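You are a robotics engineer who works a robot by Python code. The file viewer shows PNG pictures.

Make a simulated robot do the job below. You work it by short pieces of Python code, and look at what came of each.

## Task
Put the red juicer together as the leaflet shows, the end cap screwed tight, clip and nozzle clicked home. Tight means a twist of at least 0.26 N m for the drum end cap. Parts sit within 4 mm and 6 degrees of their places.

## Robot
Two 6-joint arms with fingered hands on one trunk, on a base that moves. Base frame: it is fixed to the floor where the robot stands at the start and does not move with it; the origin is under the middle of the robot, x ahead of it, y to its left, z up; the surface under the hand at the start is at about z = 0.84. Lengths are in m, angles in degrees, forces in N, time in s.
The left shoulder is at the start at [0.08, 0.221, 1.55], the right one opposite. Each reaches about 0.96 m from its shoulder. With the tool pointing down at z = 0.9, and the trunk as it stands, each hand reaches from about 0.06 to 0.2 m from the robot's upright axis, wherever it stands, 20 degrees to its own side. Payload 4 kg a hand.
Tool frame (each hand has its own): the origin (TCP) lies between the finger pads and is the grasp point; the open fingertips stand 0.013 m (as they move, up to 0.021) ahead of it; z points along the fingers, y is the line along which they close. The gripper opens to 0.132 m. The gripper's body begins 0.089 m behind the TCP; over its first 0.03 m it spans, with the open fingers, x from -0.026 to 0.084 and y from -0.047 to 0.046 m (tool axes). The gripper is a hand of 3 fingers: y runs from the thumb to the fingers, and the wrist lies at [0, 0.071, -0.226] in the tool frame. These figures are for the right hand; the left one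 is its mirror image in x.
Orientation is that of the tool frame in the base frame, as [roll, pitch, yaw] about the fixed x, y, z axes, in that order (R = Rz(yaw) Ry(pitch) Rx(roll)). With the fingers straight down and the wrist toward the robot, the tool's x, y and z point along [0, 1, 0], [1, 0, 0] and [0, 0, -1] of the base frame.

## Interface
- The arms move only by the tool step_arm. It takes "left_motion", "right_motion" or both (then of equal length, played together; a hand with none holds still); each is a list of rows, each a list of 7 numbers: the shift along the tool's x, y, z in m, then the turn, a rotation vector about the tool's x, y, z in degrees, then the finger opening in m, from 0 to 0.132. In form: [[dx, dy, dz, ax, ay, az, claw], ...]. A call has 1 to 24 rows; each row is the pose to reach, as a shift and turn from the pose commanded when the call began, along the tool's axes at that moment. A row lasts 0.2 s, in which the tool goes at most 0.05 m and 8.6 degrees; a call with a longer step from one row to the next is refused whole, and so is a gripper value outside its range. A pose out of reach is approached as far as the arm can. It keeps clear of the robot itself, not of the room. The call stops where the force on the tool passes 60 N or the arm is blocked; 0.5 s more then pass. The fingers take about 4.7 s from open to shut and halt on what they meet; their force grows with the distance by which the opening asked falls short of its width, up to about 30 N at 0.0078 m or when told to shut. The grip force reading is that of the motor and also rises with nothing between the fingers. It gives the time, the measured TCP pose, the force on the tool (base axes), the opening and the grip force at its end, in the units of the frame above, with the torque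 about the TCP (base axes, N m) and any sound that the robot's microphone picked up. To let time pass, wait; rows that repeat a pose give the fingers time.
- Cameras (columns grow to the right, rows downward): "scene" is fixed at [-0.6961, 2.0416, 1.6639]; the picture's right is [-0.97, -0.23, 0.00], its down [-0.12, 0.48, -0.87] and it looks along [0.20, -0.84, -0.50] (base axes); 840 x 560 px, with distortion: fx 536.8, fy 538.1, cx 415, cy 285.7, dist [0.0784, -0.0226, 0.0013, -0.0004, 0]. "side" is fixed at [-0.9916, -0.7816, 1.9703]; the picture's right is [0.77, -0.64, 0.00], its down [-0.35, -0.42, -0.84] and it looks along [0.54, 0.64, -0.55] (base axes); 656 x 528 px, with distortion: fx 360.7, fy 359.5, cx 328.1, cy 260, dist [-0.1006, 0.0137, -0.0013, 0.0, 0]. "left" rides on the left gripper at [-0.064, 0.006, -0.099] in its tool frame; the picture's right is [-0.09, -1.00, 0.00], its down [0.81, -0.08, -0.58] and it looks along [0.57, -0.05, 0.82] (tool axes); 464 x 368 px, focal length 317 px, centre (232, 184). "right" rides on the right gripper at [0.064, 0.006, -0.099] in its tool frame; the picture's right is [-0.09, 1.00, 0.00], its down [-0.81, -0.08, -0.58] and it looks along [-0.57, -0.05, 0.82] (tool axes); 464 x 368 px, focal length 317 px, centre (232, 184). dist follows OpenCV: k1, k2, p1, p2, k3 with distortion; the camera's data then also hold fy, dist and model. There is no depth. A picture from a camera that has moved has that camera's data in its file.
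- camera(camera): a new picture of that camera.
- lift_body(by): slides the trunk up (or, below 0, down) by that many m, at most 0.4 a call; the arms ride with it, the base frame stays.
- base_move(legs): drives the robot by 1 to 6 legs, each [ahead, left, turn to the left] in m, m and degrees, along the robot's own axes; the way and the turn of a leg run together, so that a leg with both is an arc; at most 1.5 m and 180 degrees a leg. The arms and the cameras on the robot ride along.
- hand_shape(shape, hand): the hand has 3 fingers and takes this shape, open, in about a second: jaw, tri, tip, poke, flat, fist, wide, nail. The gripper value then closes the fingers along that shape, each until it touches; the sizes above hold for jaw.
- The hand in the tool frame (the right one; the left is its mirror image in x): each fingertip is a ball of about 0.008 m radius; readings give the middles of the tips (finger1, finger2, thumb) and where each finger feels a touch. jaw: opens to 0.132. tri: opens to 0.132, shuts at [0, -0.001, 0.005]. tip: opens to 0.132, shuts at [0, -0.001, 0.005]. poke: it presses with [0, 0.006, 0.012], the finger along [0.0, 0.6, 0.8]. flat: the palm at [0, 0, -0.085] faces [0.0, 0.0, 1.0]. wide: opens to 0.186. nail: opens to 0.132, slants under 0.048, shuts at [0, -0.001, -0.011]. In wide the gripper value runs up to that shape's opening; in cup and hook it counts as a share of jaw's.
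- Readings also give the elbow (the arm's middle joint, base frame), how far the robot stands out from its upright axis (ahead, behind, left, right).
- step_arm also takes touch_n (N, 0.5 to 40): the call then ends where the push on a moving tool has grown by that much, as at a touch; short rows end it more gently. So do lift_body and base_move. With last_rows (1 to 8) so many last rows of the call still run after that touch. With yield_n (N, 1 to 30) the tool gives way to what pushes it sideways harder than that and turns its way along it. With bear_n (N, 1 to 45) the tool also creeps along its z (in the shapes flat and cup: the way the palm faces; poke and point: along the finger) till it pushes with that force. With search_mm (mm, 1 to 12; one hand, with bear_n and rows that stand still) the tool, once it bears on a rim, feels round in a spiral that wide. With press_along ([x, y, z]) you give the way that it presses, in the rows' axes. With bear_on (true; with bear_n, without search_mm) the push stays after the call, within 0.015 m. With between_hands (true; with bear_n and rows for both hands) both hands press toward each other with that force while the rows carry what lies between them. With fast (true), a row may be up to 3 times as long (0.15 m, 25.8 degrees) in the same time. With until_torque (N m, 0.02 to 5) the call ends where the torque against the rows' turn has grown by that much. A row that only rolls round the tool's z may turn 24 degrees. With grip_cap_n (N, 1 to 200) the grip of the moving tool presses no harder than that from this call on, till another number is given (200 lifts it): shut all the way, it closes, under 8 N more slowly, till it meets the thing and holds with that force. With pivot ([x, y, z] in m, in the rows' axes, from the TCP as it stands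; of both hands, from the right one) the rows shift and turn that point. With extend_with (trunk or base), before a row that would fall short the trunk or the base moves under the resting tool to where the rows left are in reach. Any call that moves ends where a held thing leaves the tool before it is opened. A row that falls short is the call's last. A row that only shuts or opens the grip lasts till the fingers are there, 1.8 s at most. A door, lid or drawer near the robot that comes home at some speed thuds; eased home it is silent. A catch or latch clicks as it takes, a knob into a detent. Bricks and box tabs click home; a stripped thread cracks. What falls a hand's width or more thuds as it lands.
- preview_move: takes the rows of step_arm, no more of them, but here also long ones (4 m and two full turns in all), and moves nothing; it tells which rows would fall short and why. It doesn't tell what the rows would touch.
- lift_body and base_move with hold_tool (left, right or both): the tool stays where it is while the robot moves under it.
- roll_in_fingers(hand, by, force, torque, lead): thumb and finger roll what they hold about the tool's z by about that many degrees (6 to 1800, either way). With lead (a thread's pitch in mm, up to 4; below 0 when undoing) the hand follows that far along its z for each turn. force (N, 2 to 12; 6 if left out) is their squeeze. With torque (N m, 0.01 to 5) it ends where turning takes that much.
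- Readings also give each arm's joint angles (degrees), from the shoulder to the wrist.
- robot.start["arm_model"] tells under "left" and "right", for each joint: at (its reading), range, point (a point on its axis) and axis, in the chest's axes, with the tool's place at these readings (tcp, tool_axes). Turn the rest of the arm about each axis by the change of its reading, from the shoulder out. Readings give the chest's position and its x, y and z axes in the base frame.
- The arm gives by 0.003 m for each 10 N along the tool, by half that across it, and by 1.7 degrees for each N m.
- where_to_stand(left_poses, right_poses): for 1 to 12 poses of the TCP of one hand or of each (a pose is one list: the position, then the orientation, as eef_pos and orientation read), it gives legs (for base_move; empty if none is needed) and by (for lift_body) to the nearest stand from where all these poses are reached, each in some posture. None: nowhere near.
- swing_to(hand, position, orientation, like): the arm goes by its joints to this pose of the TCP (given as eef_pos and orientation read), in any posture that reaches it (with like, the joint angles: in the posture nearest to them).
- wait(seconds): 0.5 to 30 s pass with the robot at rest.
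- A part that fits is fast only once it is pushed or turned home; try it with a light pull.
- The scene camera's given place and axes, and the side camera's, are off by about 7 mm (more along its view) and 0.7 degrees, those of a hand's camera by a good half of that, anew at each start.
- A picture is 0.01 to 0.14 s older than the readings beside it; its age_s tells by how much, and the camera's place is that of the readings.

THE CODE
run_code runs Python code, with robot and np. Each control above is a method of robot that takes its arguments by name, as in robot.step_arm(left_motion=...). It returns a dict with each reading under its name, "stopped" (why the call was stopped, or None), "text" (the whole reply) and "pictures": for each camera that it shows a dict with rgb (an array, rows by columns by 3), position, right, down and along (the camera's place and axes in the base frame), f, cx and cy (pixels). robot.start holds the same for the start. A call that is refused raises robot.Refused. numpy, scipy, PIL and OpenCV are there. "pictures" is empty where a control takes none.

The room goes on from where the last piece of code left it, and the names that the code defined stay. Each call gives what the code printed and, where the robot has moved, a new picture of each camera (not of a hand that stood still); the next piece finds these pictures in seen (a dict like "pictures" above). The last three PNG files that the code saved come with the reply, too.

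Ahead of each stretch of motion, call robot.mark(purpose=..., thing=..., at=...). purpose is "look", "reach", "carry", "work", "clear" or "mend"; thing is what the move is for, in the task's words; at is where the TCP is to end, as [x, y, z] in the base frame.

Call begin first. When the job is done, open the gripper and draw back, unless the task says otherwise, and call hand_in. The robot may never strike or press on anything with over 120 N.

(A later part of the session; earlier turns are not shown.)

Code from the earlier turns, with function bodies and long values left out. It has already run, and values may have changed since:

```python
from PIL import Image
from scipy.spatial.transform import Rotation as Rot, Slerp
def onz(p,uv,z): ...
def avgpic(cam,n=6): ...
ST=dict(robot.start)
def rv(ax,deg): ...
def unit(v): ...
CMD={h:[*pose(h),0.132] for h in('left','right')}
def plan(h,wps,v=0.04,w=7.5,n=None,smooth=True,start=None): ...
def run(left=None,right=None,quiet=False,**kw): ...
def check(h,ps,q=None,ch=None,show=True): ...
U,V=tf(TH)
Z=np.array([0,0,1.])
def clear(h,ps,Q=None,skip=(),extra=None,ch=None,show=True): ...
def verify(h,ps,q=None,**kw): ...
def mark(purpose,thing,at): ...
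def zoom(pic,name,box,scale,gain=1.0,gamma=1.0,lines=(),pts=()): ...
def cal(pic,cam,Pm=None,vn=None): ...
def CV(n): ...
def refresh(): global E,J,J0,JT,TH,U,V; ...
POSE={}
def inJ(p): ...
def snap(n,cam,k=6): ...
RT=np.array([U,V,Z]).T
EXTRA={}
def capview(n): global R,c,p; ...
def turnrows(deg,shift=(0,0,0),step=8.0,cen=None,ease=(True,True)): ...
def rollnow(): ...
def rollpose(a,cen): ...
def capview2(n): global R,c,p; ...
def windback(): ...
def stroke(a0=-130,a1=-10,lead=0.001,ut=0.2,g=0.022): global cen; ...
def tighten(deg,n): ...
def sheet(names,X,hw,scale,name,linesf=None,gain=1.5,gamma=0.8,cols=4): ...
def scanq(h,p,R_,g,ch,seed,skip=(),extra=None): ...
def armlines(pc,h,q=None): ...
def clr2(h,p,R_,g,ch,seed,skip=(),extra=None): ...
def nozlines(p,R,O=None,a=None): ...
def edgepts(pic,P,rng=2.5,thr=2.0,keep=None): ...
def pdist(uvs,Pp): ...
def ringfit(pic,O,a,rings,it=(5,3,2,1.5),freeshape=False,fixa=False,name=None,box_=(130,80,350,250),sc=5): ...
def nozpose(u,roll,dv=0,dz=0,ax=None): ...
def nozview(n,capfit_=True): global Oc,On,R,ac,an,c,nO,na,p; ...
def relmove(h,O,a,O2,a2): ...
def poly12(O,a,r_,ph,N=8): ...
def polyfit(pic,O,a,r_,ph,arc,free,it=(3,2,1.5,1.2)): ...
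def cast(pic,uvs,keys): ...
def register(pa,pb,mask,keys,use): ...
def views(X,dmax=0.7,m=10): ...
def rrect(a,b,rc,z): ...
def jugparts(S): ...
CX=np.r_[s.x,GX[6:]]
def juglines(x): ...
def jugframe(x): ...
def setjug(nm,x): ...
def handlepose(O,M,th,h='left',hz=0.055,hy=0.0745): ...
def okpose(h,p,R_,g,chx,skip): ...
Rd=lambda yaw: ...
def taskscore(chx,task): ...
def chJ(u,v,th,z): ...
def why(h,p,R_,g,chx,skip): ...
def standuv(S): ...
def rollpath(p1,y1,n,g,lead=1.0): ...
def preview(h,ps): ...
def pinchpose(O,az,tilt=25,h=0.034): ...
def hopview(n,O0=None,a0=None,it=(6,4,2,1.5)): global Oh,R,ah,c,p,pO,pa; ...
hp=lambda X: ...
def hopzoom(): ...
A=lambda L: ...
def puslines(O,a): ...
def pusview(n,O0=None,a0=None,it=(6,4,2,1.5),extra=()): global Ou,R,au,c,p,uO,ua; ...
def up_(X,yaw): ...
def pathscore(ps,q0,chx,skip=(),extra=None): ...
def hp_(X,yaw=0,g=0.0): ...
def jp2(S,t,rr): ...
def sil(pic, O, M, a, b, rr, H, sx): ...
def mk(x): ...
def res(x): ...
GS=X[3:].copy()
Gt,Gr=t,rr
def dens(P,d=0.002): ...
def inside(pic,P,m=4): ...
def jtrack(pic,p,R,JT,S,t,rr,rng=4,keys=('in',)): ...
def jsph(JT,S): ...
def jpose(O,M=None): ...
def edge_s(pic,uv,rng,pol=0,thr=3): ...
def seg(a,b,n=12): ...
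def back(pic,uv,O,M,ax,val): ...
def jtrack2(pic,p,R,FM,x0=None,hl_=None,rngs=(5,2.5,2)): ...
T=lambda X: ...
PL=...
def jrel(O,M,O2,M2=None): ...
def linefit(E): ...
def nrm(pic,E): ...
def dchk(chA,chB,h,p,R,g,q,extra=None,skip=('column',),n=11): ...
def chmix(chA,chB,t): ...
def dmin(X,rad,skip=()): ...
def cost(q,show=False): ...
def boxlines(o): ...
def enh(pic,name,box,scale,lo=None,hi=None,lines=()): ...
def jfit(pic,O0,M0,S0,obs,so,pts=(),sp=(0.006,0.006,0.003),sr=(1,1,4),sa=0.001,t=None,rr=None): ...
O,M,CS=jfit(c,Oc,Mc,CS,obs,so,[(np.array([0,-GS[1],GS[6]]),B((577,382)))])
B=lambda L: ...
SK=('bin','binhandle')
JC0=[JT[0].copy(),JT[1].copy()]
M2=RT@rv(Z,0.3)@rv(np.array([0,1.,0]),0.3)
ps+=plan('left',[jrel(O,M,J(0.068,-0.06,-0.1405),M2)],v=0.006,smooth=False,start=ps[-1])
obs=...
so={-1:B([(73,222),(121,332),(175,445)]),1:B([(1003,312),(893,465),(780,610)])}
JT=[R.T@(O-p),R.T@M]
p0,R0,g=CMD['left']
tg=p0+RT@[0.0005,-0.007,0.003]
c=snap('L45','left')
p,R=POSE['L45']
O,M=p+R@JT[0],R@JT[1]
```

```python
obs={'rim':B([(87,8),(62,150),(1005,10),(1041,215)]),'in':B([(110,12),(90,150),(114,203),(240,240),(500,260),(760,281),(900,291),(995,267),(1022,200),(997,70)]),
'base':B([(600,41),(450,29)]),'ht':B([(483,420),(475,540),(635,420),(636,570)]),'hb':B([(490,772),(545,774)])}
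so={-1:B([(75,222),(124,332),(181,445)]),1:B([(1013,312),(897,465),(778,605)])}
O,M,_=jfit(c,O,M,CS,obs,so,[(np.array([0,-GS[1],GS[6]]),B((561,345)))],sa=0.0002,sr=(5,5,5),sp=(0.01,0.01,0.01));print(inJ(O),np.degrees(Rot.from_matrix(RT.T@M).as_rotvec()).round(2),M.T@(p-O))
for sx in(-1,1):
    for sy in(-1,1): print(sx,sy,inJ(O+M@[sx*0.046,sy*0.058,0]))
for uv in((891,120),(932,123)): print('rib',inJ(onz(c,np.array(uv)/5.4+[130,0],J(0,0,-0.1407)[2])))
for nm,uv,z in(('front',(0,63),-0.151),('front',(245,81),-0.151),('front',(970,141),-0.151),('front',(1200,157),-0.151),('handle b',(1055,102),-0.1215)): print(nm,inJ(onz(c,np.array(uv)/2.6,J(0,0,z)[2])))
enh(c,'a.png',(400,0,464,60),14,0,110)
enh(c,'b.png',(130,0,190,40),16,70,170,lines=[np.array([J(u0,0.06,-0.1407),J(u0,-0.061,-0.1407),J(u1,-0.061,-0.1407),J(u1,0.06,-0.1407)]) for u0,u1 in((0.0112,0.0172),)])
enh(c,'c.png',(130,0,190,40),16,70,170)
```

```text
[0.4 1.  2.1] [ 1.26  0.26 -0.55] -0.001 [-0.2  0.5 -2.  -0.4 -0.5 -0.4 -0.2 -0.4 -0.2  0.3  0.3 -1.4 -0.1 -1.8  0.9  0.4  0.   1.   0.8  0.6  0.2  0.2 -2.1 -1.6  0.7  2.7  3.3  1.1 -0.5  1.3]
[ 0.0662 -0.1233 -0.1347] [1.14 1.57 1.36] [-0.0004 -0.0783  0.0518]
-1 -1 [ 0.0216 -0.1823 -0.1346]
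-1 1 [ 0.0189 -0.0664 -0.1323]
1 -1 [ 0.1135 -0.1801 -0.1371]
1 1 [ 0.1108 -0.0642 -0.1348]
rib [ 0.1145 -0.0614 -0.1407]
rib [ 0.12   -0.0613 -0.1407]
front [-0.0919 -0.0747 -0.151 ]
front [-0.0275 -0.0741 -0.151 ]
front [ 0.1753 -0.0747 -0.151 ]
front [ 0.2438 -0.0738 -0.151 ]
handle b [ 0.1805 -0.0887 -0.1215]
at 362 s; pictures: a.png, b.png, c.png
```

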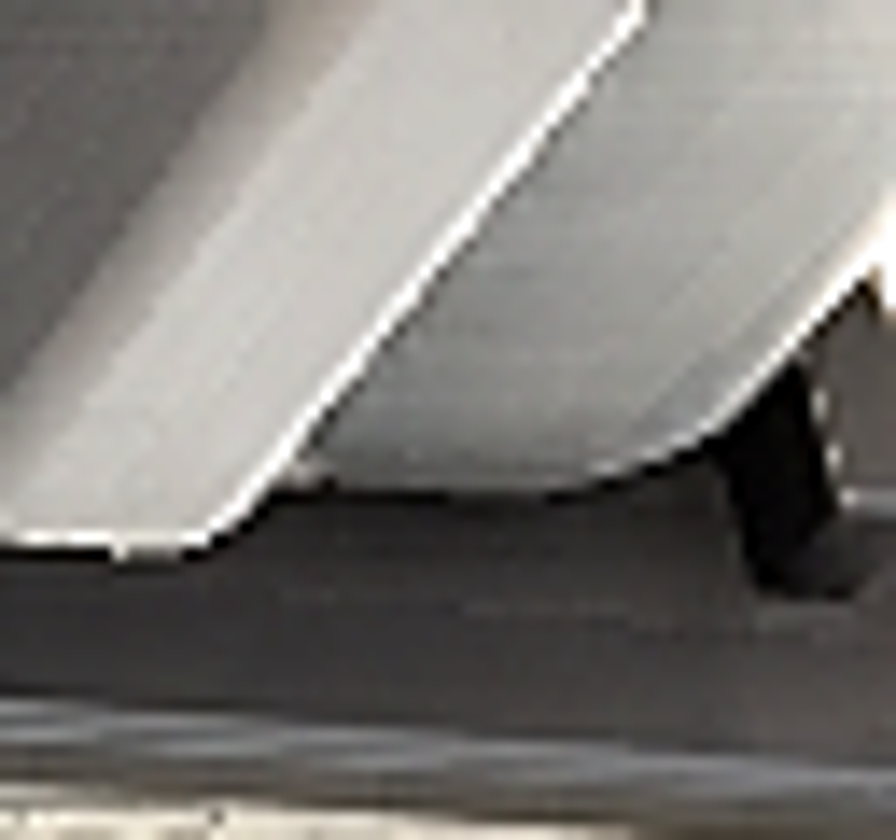

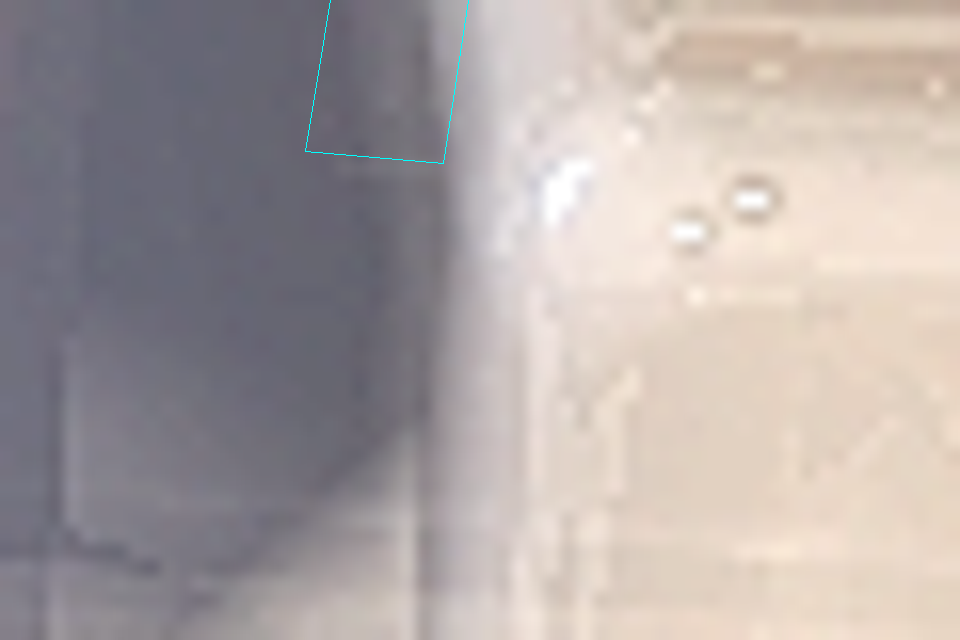

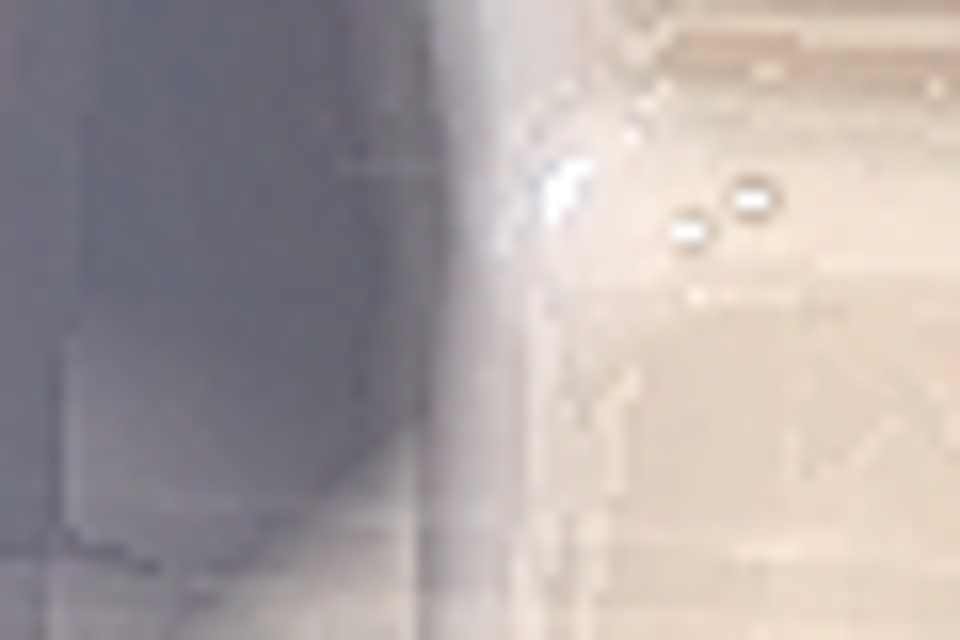

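```python
JT=[R.T@(O-p),R.T@M];EXTRA['left']=jsph(JT,CS)
M2=RT@rv(Z,0.1)@rv(np.array([0,1.,0]),0.3)@rv(np.array([1.,0,0]),0.9)
ps=plan('left',[jrel(O,M,J(0.0666,-0.1225,-0.1345),M2)],n=2,smooth=False)
ps+=plan('left',[jrel(O,M,J(0.0666,-0.105,-0.135),M2),jrel(O,M,J(0.0666,-0.083,-0.1385),M2),jrel(O,M,J(0.0666,-0.012,-0.139),M2)],v=0.007,smooth=False,start=ps[-1])
Q=verify('left',ps,extra=EXTRA['left'],skip=SK);t=preview('left',ps)['text']
if 'every row is in reach' in t:
    mark('carry','clear jug',jrel(O,M,J(0.0666,0,-0.143),M2)[0])
    r=run(left=ps,touch_n=4)
    c=snap('L46','left');p,R=POSE['L46'];print(inJ(p),inJ(CMD['left'][0]))
    O,M=p+R@JT[0],R@JT[1];print(inJ(O),np.degrees(Rot.from_matrix(RT.T@M).as_rotvec()).round(2))
    enh(c,'a.png',(0,0,464,260),2.6,0,190,lines=[O+v@M.T for v in jp2(CS,Gt,Gr).values()]+PL)
    enh(c,'b.png',(80,0,400,240),3.6,10,190)
```

```text
rows 18 maxerr 0.0001 at 14 qmin [-65.  12.  75. 146.  32. -43.] qmax [-53.  19.  86. 160.  42. -27.] end [-53.  19.  75. 160.  32. -43.] maxstep 1.0
clear {'table': (0.013, 13, 'held'), 'motor': (0.02, 3, 'held'), 'jug': (0.012, 17, 'held'), 'bracket': (0.012, 5, 'held'), 'drum': (0.024, 16, 'held'), 'capd': (0.014, 5, 'held'), 'capn': (0.037, 15, 'held')}
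every row is in reach
left fingertips at the last pose, as now bent (base frame): [[0.447, -0.13, 0.913], [0.434, -0.126, 0.894], [0.433, -0.151, 0.904]]
left pJ [ 0.0674 -0.0907 -0.0886] F [-0.  -0.3 -1.4] M [-0.12 -0.03  0.  ] w 0.0109 gf 29.4 q [-53.  19.  76. 160.  33. -43.]
  t 367.0 stopped None {'left_touch': [[-0.013, 0.0068, 0.0046], [0.012, 0.0069, 0.0048], [0.0004, -0.0065, 0.0028]]}
[ 0.0681 -0.0897 -0.0875] [ 0.0665 -0.0924 -0.0891]
[ 0.0682 -0.0104 -0.1379] [ 1.06  0.32 -0.01]
at 367 s; pictures: scene, left, side, a.png, b.png
```

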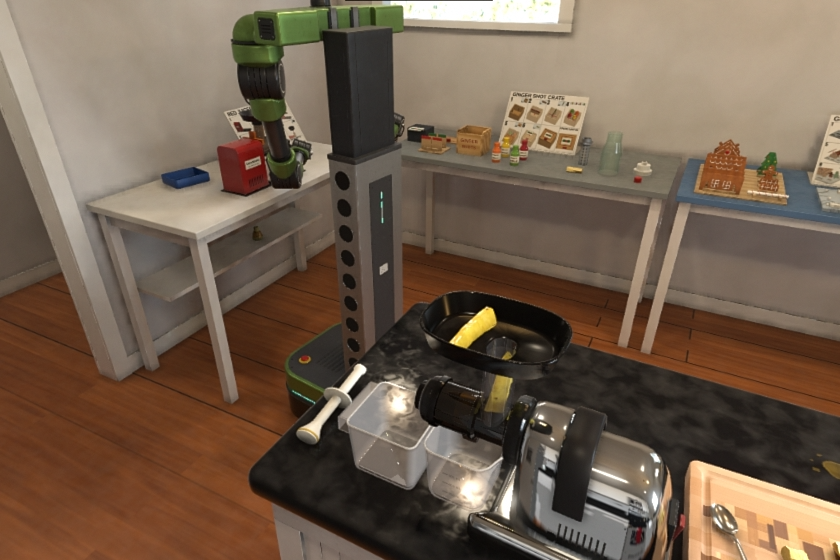

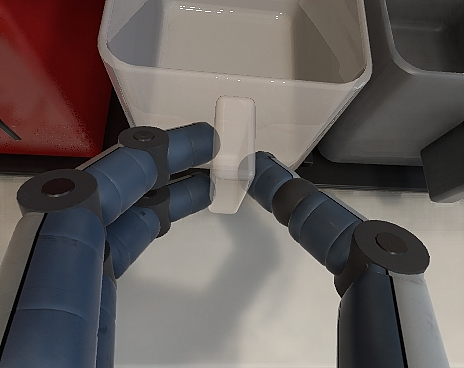

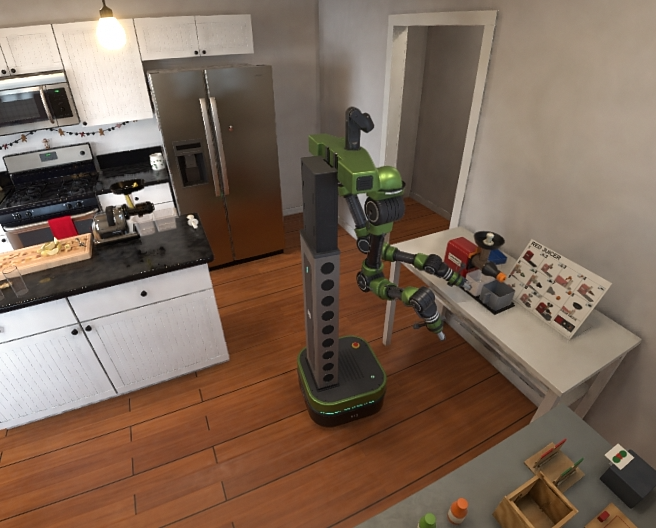

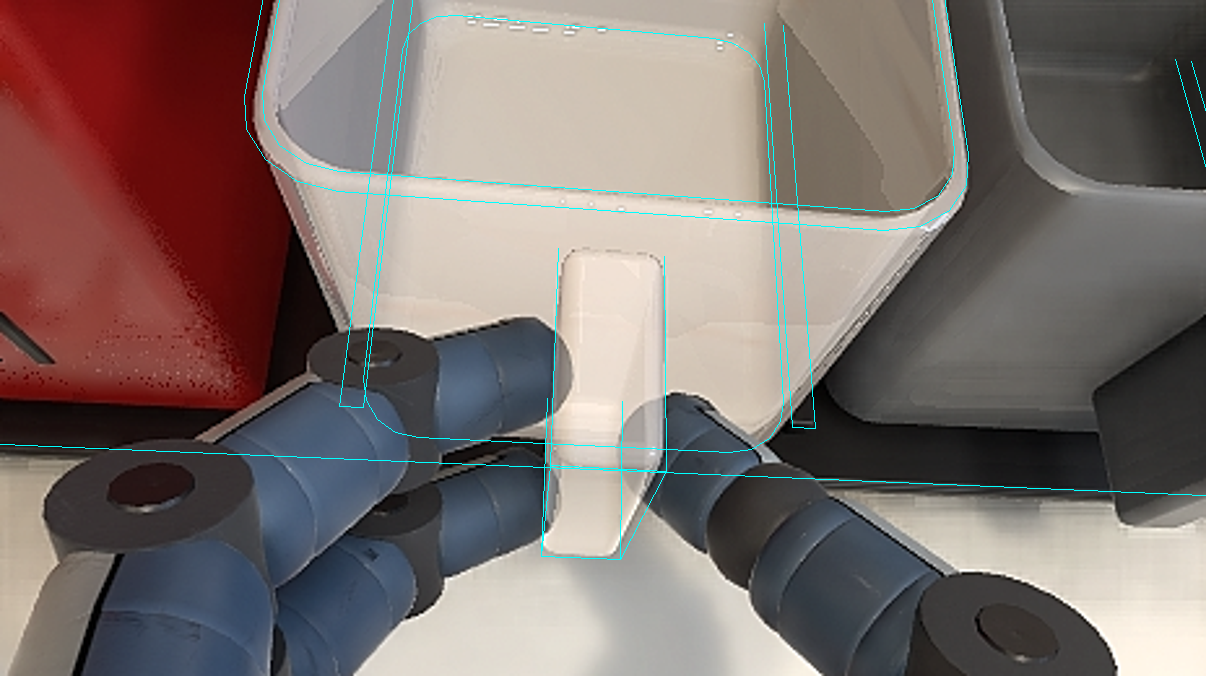

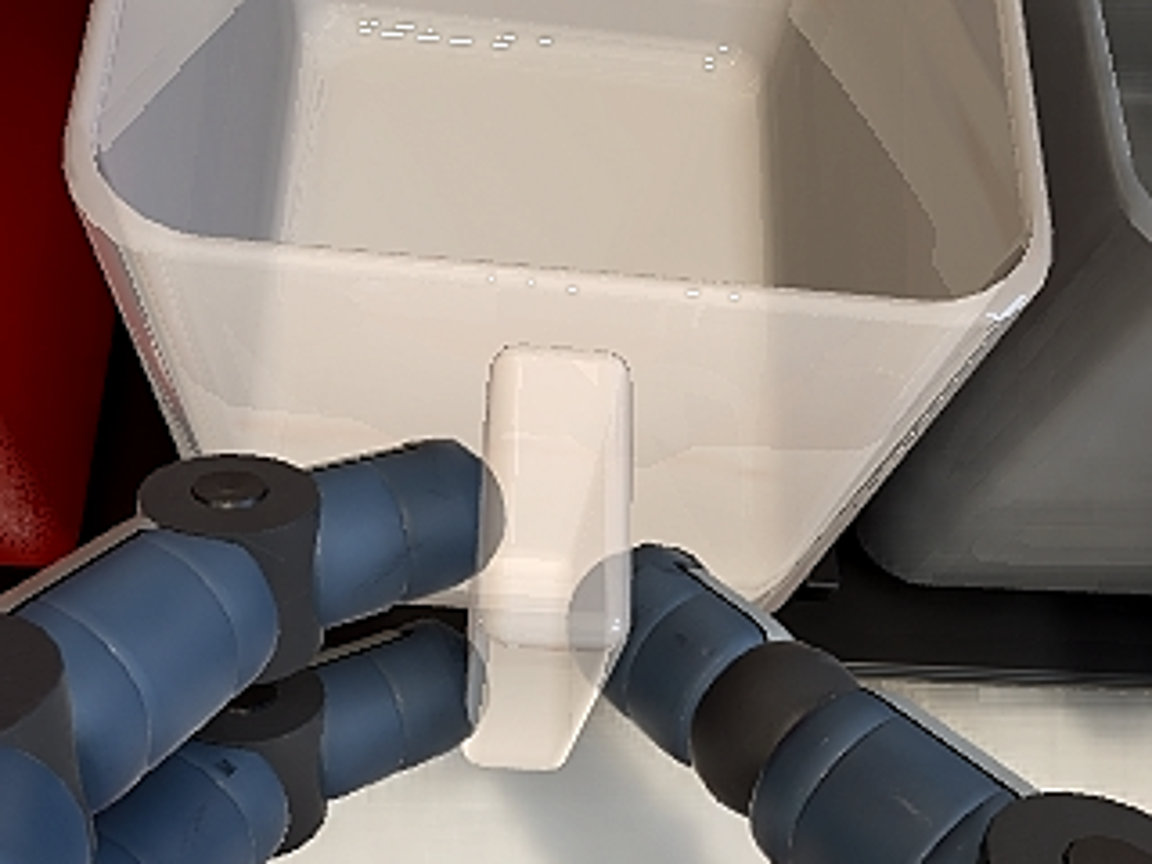

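```python
obs={'rim':B([(92,8),(65,150),(1021,10),(1050,225)]),'in':B([(116,12),(93,150),(117,200),(240,237),(500,261),(760,286),(900,298),(1003,277),(1030,200),(1012,70)]),
'base':B([(600,32),(450,20),(440,606)]),'ht':B([(483,420),(474,540),(632,420),(631,570)]),'hb':B([(490,768),(545,771)])}
so={-1:B([(80,222),(129,332),(184,445)]),1:B([(1026,312),(905,465),(782,603)])}
O,M,_=jfit(c,O,M,CS,obs,so,[(np.array([0,-GS[1],GS[6]]),B((561,346)))],sa=0.0002,sr=(5,5,5),sp=(0.01,0.01,0.01));print(inJ(O),np.degrees(Rot.from_matrix(RT.T@M).as_rotvec()).round(2),M.T@(p-O))
for sx in(-1,1):
    for sy in(-1,1): print(sx,sy,inJ(O+M@[sx*0.046,sy*0.058,0]))
for uv in((806,586),(838,587)): print('rib',inJ(onz(c,B(uv),J(0,0,-0.1407)[2])))
for nm,uv,z in(('grey b',(960,587),-0.1457),('grey b',(1140,594),-0.1457),('clear b',(440,606),-0.139),('front',(880,679),-0.151),('front',(1140,690),-0.151)): print(nm,inJ(onz(c,B(uv),J(0,0,z)[2])))
print('front',inJ(onz(c,np.array((5,451))/2.6,J(0,0,-0.151)[2])))
enh(c,'b.png',(270,130,350,200),12,0,110)
```

```text
[1.5 1.  0.2] [ 0.64 -0.12 -1.19] -0.0006 [-0.5  0.4 -1.3 -0.3 -1.1 -0.6 -0.2 -0.4 -0.2  0.3  0.1 -1.1  0.  -0.9  1.4  0.4 -0.2 -0.   0.5  0.1  0.5  0.4  0.3 -1.9 -1.5  0.   2.5  3.   0.5 -0.2  1.3]
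[ 0.0698 -0.0094 -0.1376] [ 1.7   0.21 -1.2 ] [-0.0002 -0.0788  0.0525]
-1 -1 [ 0.0226 -0.0664 -0.1392]
-1 1 [ 0.025   0.0495 -0.1357]
1 -1 [ 0.1145 -0.0683 -0.1395]
1 1 [ 0.117   0.0476 -0.1361]
rib [ 0.1168 -0.0599 -0.1407]
rib [ 0.1222 -0.0598 -0.1407]
grey b [ 0.1456 -0.0565 -0.1457]
grey b [ 0.178  -0.0562 -0.1457]
clear b [ 0.0572 -0.0671 -0.139 ]
front [ 0.1321 -0.0719 -0.151 ]
front [ 0.1786 -0.072  -0.151 ]
front [-0.0559 -0.0709 -0.151 ]
at 367 s; pictures: b.png
```

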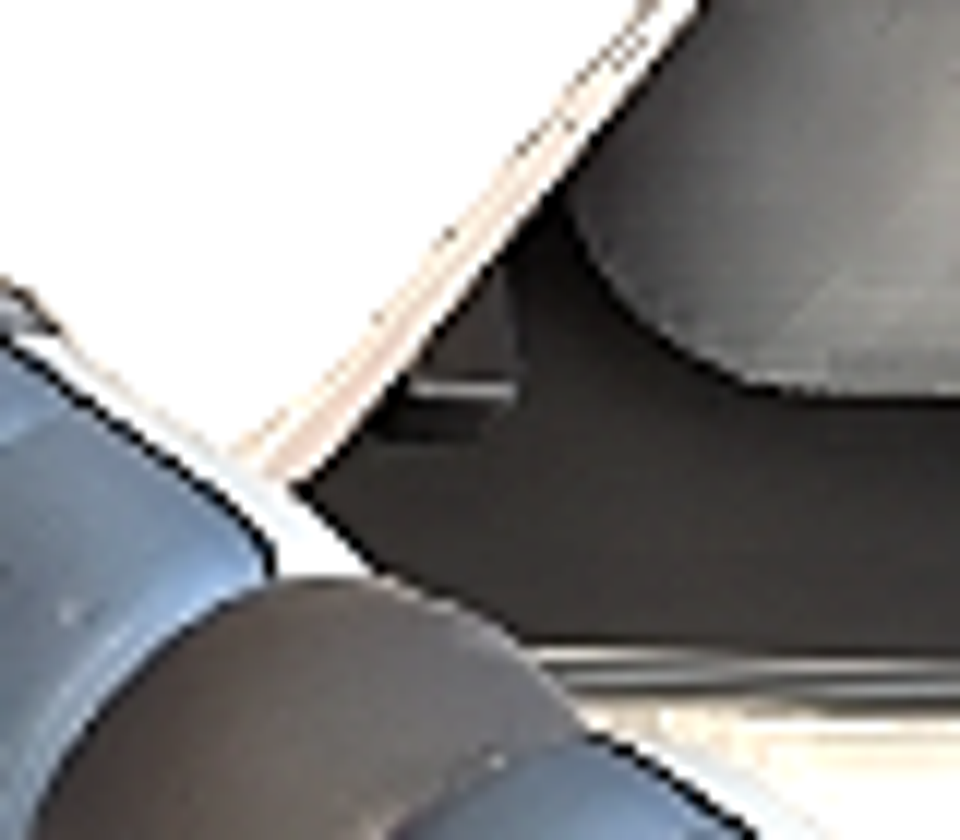

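```python
JT=[R.T@(O-p),R.T@M]
M2=RT@rv(Z,-0.15)@rv(np.array([0,1.,0]),0.2)@rv(np.array([1.,0,0]),0.9)
ps=plan('left',[jrel(O,M,J(0.0684,-0.0003,-0.1392),M2)],n=3,smooth=False)
ps+=plan('left',[jrel(O,M,J(0.0684,-0.0003,-0.1475),M2)],v=0.0014,smooth=False,start=ps[-1])
Q=check('left',ps)
r=run(left=ps,touch_n=3.5)
c=snap('L47','left');p,R=POSE['L47'];print(inJ(p),inJ(CMD['left'][0]))
O,M=p+R@JT[0],R@JT[1];print(inJ(O),np.degrees(Rot.from_matrix(RT.T@M).as_rotvec()).round(2))
enh(c,'a.png',(0,0,464,260),2.6,0,190,lines=[O+v@M.T for v in jp2(CS,Gt,Gr).values()]+PL)
enh(c,'b.png',(80,0,400,240),3.6,10,190)
enh(c,'c.png',(270,130,350,200),12,0,110)
```

```text
rows 9 maxerr 0.0001 at 0 qmin [-53.  20.  72. 160.  31. -43.] qmax [-52.  21.  75. 160.  33. -41.] end [-52.  21.  72. 160.  31. -41.] maxstep 1.0
left pJ [ 0.0686 -0.0799 -0.0931] F [-0.2 -0.7  0.7] M [-0.05 -0.01  0.01] w 0.0109 gf 29.9 q [-52.  20.  74. 160.  32. -42.]
  t 369.5 stopped stopped in row 9 (left hand): the force on the tool changed by as much as was asked; the commanded pose now lies on the row's line, as far along as the tool got {'left_touch': [[-0.0119, 0.0072, 0.0032], [0.0121, 0.0081, 0.0053], [0.0001, -0.0067, 0.0034]]}
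[ 0.0671 -0.0818 -0.0938] [ 0.0671 -0.0818 -0.0938]
[ 0.0677 -0.0022 -0.145 ] [ 0.87 -0.15 -0.17]
at 370 s; pictures: scene, left, side, a.png, b.png, c.png
```

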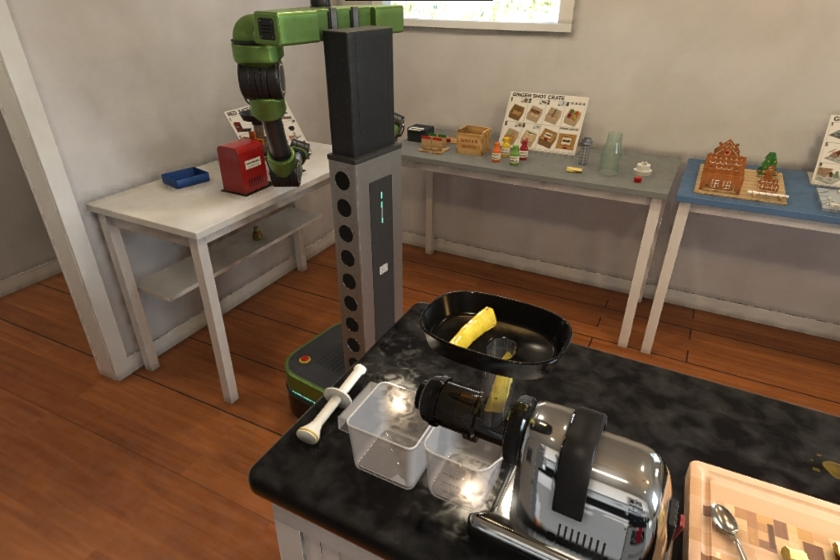

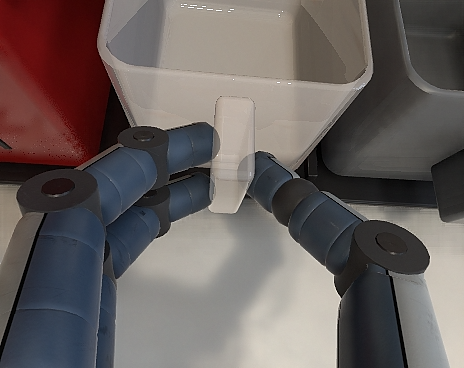

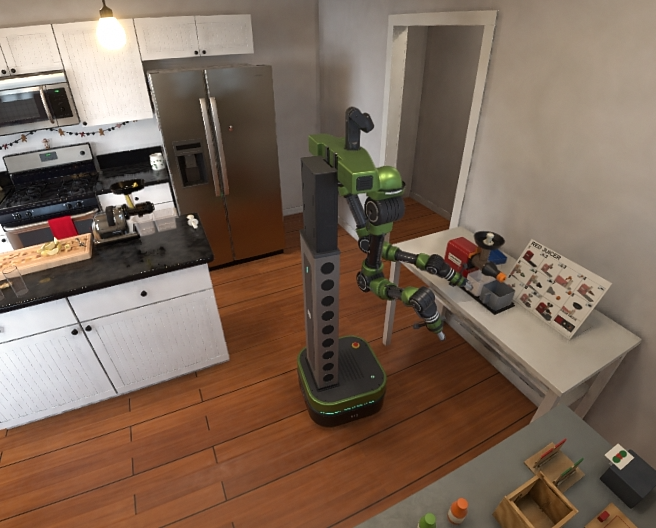

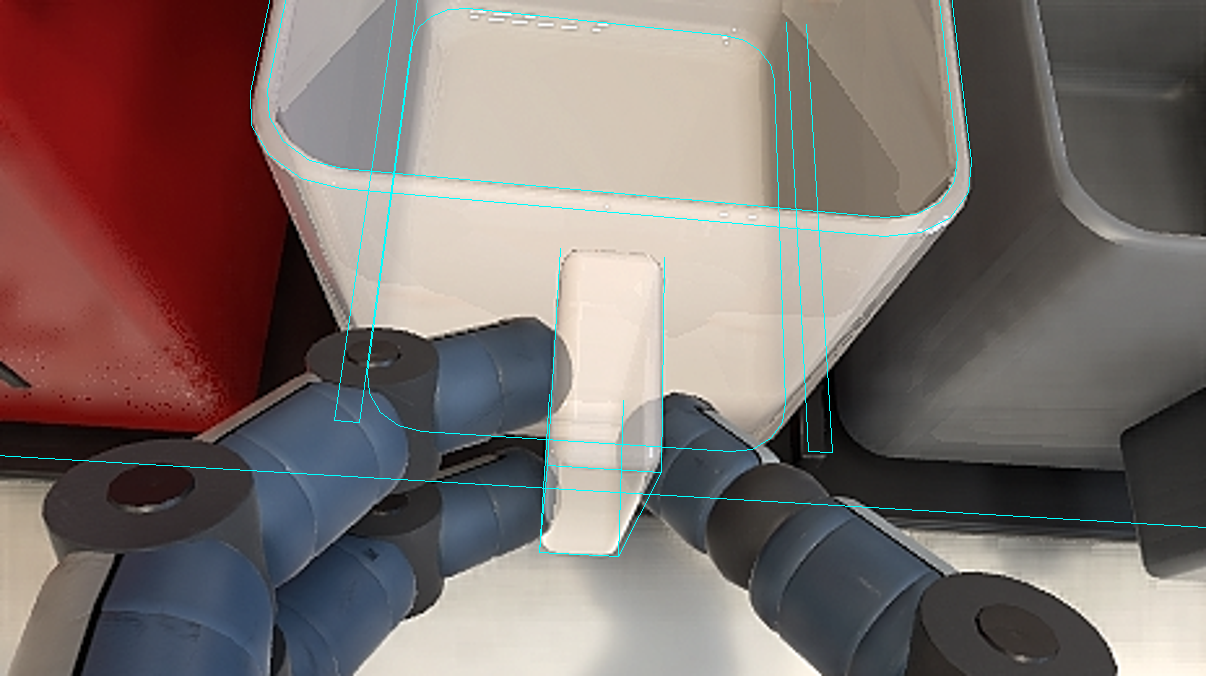

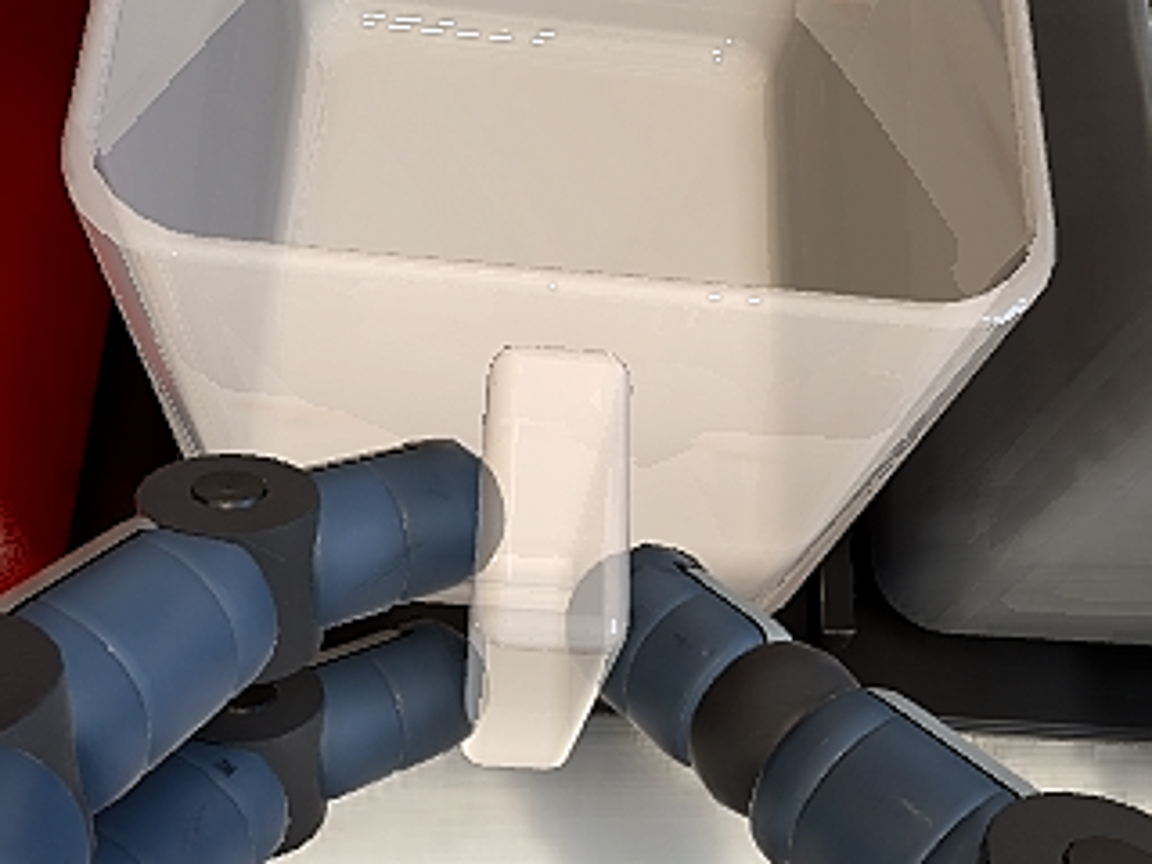

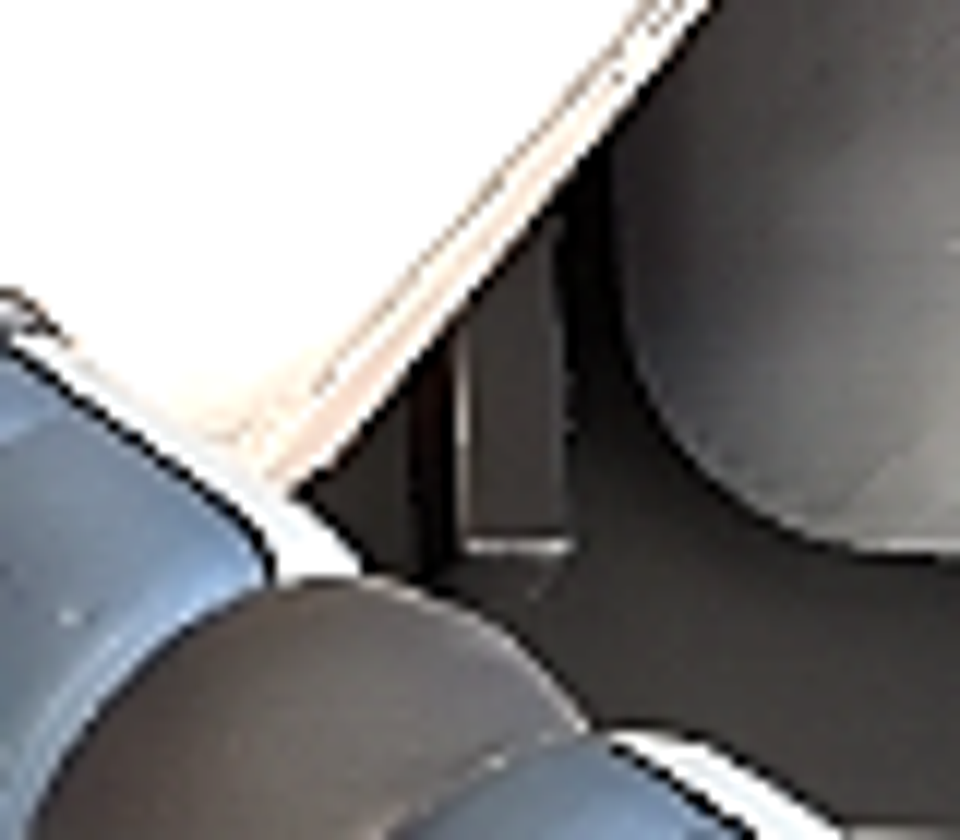

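```python
B2=lambda L:np.array(L)/12+[270,130]
for nm,uv,z in(('rib tl',(460,548),-0.1407),('rib tr',(578,550),-0.1407),('rib bl',(415,560),-0.1467)): print(nm,inJ(onz(c,B2(uv),J(0,0,z)[2])))
for nm,uv,z in(('grey b',(980,636),-0.1457),('grey b',(1140,646),-0.1457),('clear b',(440,603),-0.1457),('clear rim in',(240,236),-0.0631),('clear rim in',(900,299),-0.0631),('clear rim l',(63,150),-0.064),('clear rim r',(1054,230),-0.064)): print(nm,inJ(onz(c,B(uv),J(0,0,z)[2])))
for nm,uv,z in(('grey rim in',(1190,235),-0.0631),('grey rim l',(1030,80),-0.064)): print(nm,inJ(onz(c,np.array(uv)/2.6,J(0,0,z)[2])))
```

```text
rib tl [ 0.1157 -0.0623 -0.1407]
rib tr [ 0.1214 -0.0621 -0.1407]
rib bl [ 0.1156 -0.0608 -0.1467]
grey b [ 0.144  -0.0593 -0.1457]
grey b [ 0.1714 -0.0592 -0.1457]
clear b [ 0.0561 -0.0596 -0.1457]
clear rim in [ 0.038  -0.0588 -0.0631]
clear rim in [ 0.0976 -0.0593 -0.0631]
clear rim l [ 0.0213 -0.0506 -0.064 ]
clear rim r [ 0.114  -0.0491 -0.064 ]
grey rim in [ 0.1429 -0.0576 -0.0631]
grey rim l [ 0.1248 -0.0332 -0.064 ]
at 370 s; pictures: none, as the robot has not moved
```

```python
p0,R0,g=CMD['left'];EXTRA['left']=None
CX2=CX.copy();CX2[:3]=[0.0677,-0.002,0];setjug('bin',CX2)
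d=unit(RT@[0,-0.79,0.62]);tg=p0+0.15*d
ps=[(p0,R0,0.023)]+plan('left',[(p0+0.05*d,R0,0.036),(tg,R0,0.05)],v=0.022,start=(p0,R0,0.023))
Q=verify('left',ps);t=preview('left',ps)['text'];rs=clear('left',ps,Q,show=False);print(rs['column'])
if 'every row is in reach' in t and rs['column'][0]>0.03:
    mark('clear','clear jug',tg)
    r=run(left=ps)
    c=snap('L48','left');p,R=POSE['L48'];print(inJ(p),inJ(CMD['left'][0]))
    zoom(c,'a.png',(0,0,464,368),2.5,1.2,0.8)
    zoom(c,'b.png',(150,0,440,130),4.2,1.2,0.7)
```

```text
rows 10 maxerr 0.0000 at 0 qmin [-65.  15.  73. 153.  32. -42.] qmax [-52.  21.  97. 160.  53. -36.] end [-65.  15.  97. 153.  53. -36.] maxstep 4.0
clear {'table': (0.039, 0, 'fing'), 'motor': (0.029, 0, 'fing'), 'jug': (0.032, 0, 'fing'), 'bin': (0.002, 0, 'fing'), 'bracket': (0.04, 0, 'fing'), 'binhandle': (0.006, 0, 'fing')}
every row is in reach
left fingertips at the last pose, as now bent (base frame): [[0.342, -0.103, 1.0], [0.328, -0.098, 0.981], [0.328, -0.124, 0.991]]
(0.067, 9, 'elbow')
left pJ [ 0.0687 -0.1996  0.    ] F [-0.7  0.2  0.5] M [-0.02 -0.01  0.02] w 0.0493 gf 0.1 q [-65.  15.  97. 152.  54. -36.]
  t 372.6 stopped None {}
[ 0.0674 -0.2001 -0.0005] [ 0.0671 -0.1998 -0.0012]
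at 373 s; pictures: scene, left, side, a.png, b.png
```

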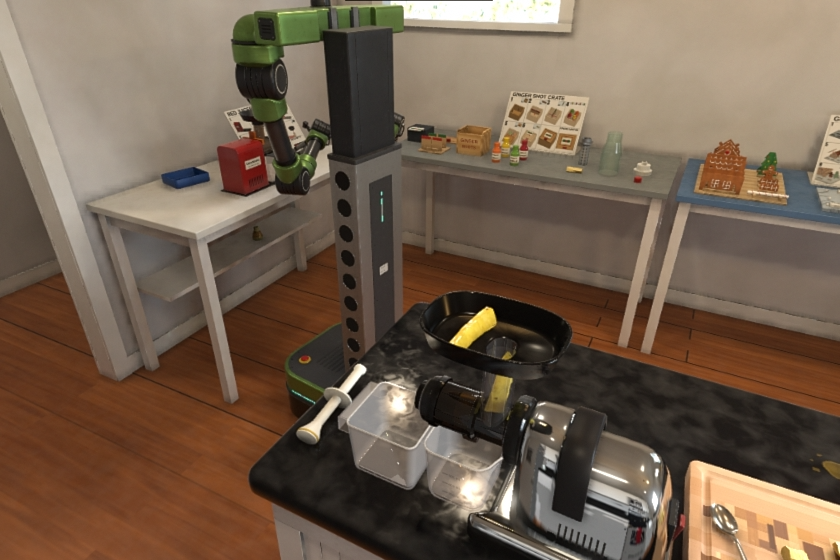

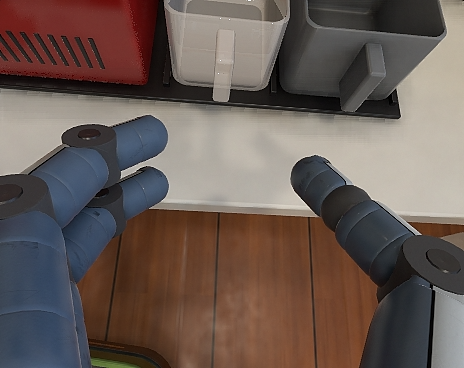

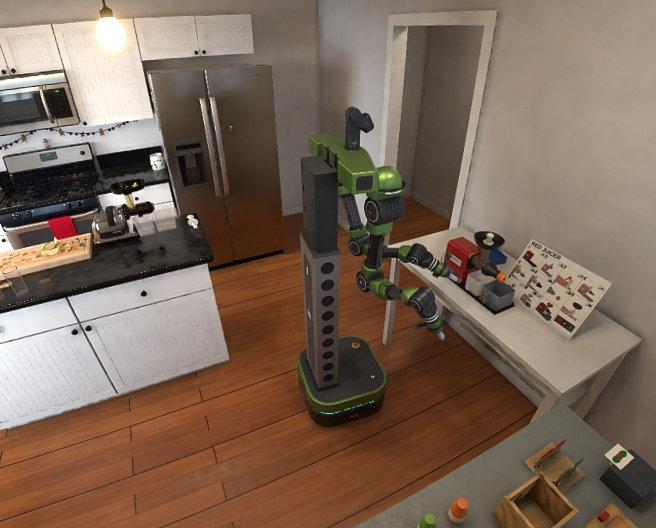

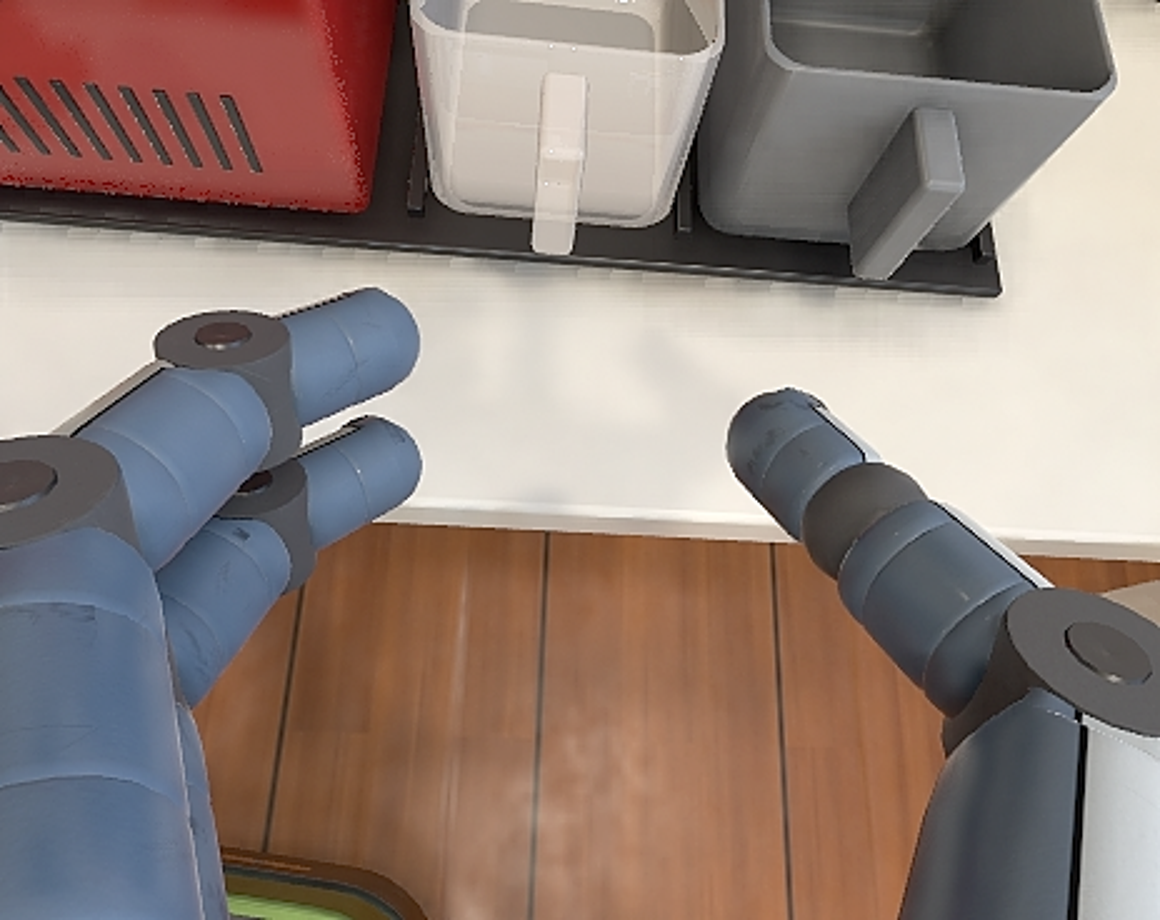

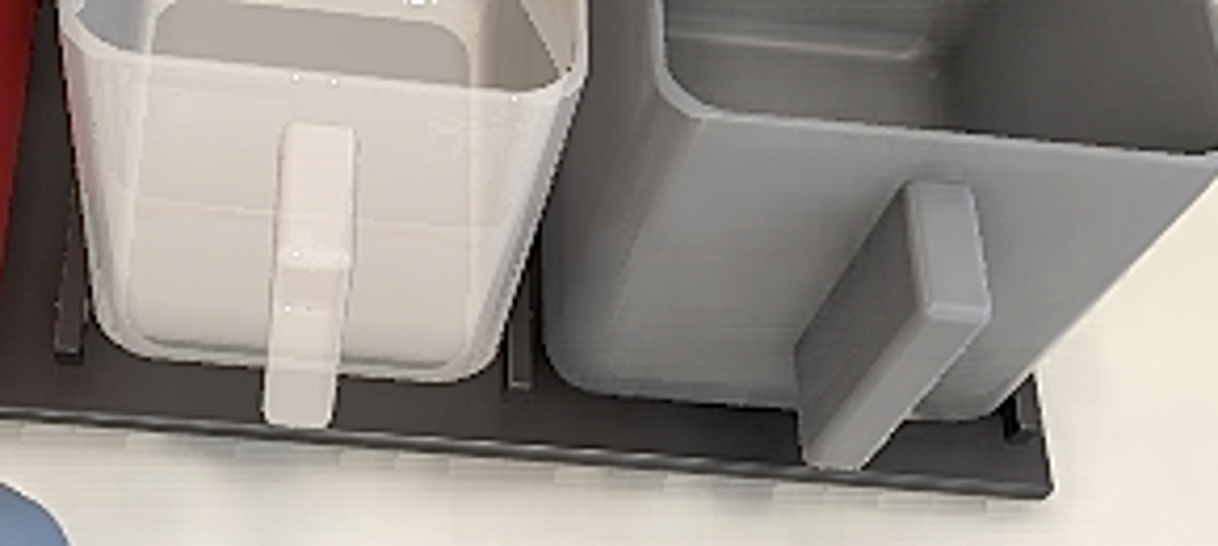

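```python
B=lambda L:np.array(L)/4.2+[150,0]
for nm,uv,z in(('L in',(82,362),-0.1467),('M l',(505,398),-0.1467),('M r',(529,399),-0.1467),('R in',(1005,440),-0.1467),('clear b',(170,360),-0.1457),('clear b',(430,381),-0.1457),('grey b',(620,393),-0.1457),('grey b',(960,420),-0.1457),('clear rim l',(59,8),-0.064),('clear rim r',(587,60),-0.064),('clear in',(170,53),-0.0631),('clear in',(480,86),-0.0631),('grey in',(760,112),-0.0631),('grey in',(1150,151),-0.0631)): print(nm,inJ(onz(c,B(uv),J(0,0,z)[2])))
s=cal(avgpic('side',20),'side');zoom(s,'a.png',(430,215,540,325),9,1.2,0.8)
cr=CV('R76');im=Image.fromarray(np.clip(cr['rgb']*1.6,0,255).astype(np.uint8)).resize((464*4,368*4),Image.BICUBIC).rotate(146,Image.BICUBIC,center=(240*4,290*4),translate=(0,-400)).crop((380,250,1560,1150));im.save('b.png')
s0=robot.start['pictures']['scene']['rgb'];s1=avgpic('scene',8)['rgb'];d0=robot.start['pictures']['side']['rgb']
row1=np.concatenate([s0[90:240,80:380],s1[90:240,80:380]],1);row2=np.concatenate([d0[200:420,356:656],s['rgb'][200:420,356:656]],1)
Image.fromarray(np.concatenate([row1,row2],0).astype(np.uint8)).resize((1200,740),Image.BICUBIC).save('c.png')
```

```text
L in [ 0.0184 -0.0591 -0.1467]
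M l [ 0.1162 -0.0595 -0.1467]
M r [ 0.1218 -0.0592 -0.1467]
R in [ 0.2382 -0.0599 -0.1467]
clear b [ 0.0382 -0.0573 -0.1457]
clear b [ 0.0983 -0.0573 -0.1457]
grey b [ 0.1434 -0.0563 -0.1457]
grey b [ 0.2269 -0.056  -0.1457]
clear rim l [ 0.0208 -0.0463 -0.064 ]
clear rim r [ 0.1138 -0.0459 -0.064 ]
clear in [ 0.0405 -0.0548 -0.0631]
clear in [ 0.0942 -0.0552 -0.0631]
grey in [ 0.1445 -0.0548 -0.0631]
grey in [ 0.2174 -0.0547 -0.0631]
at 373 s; pictures: a.png, b.png, c.png
```

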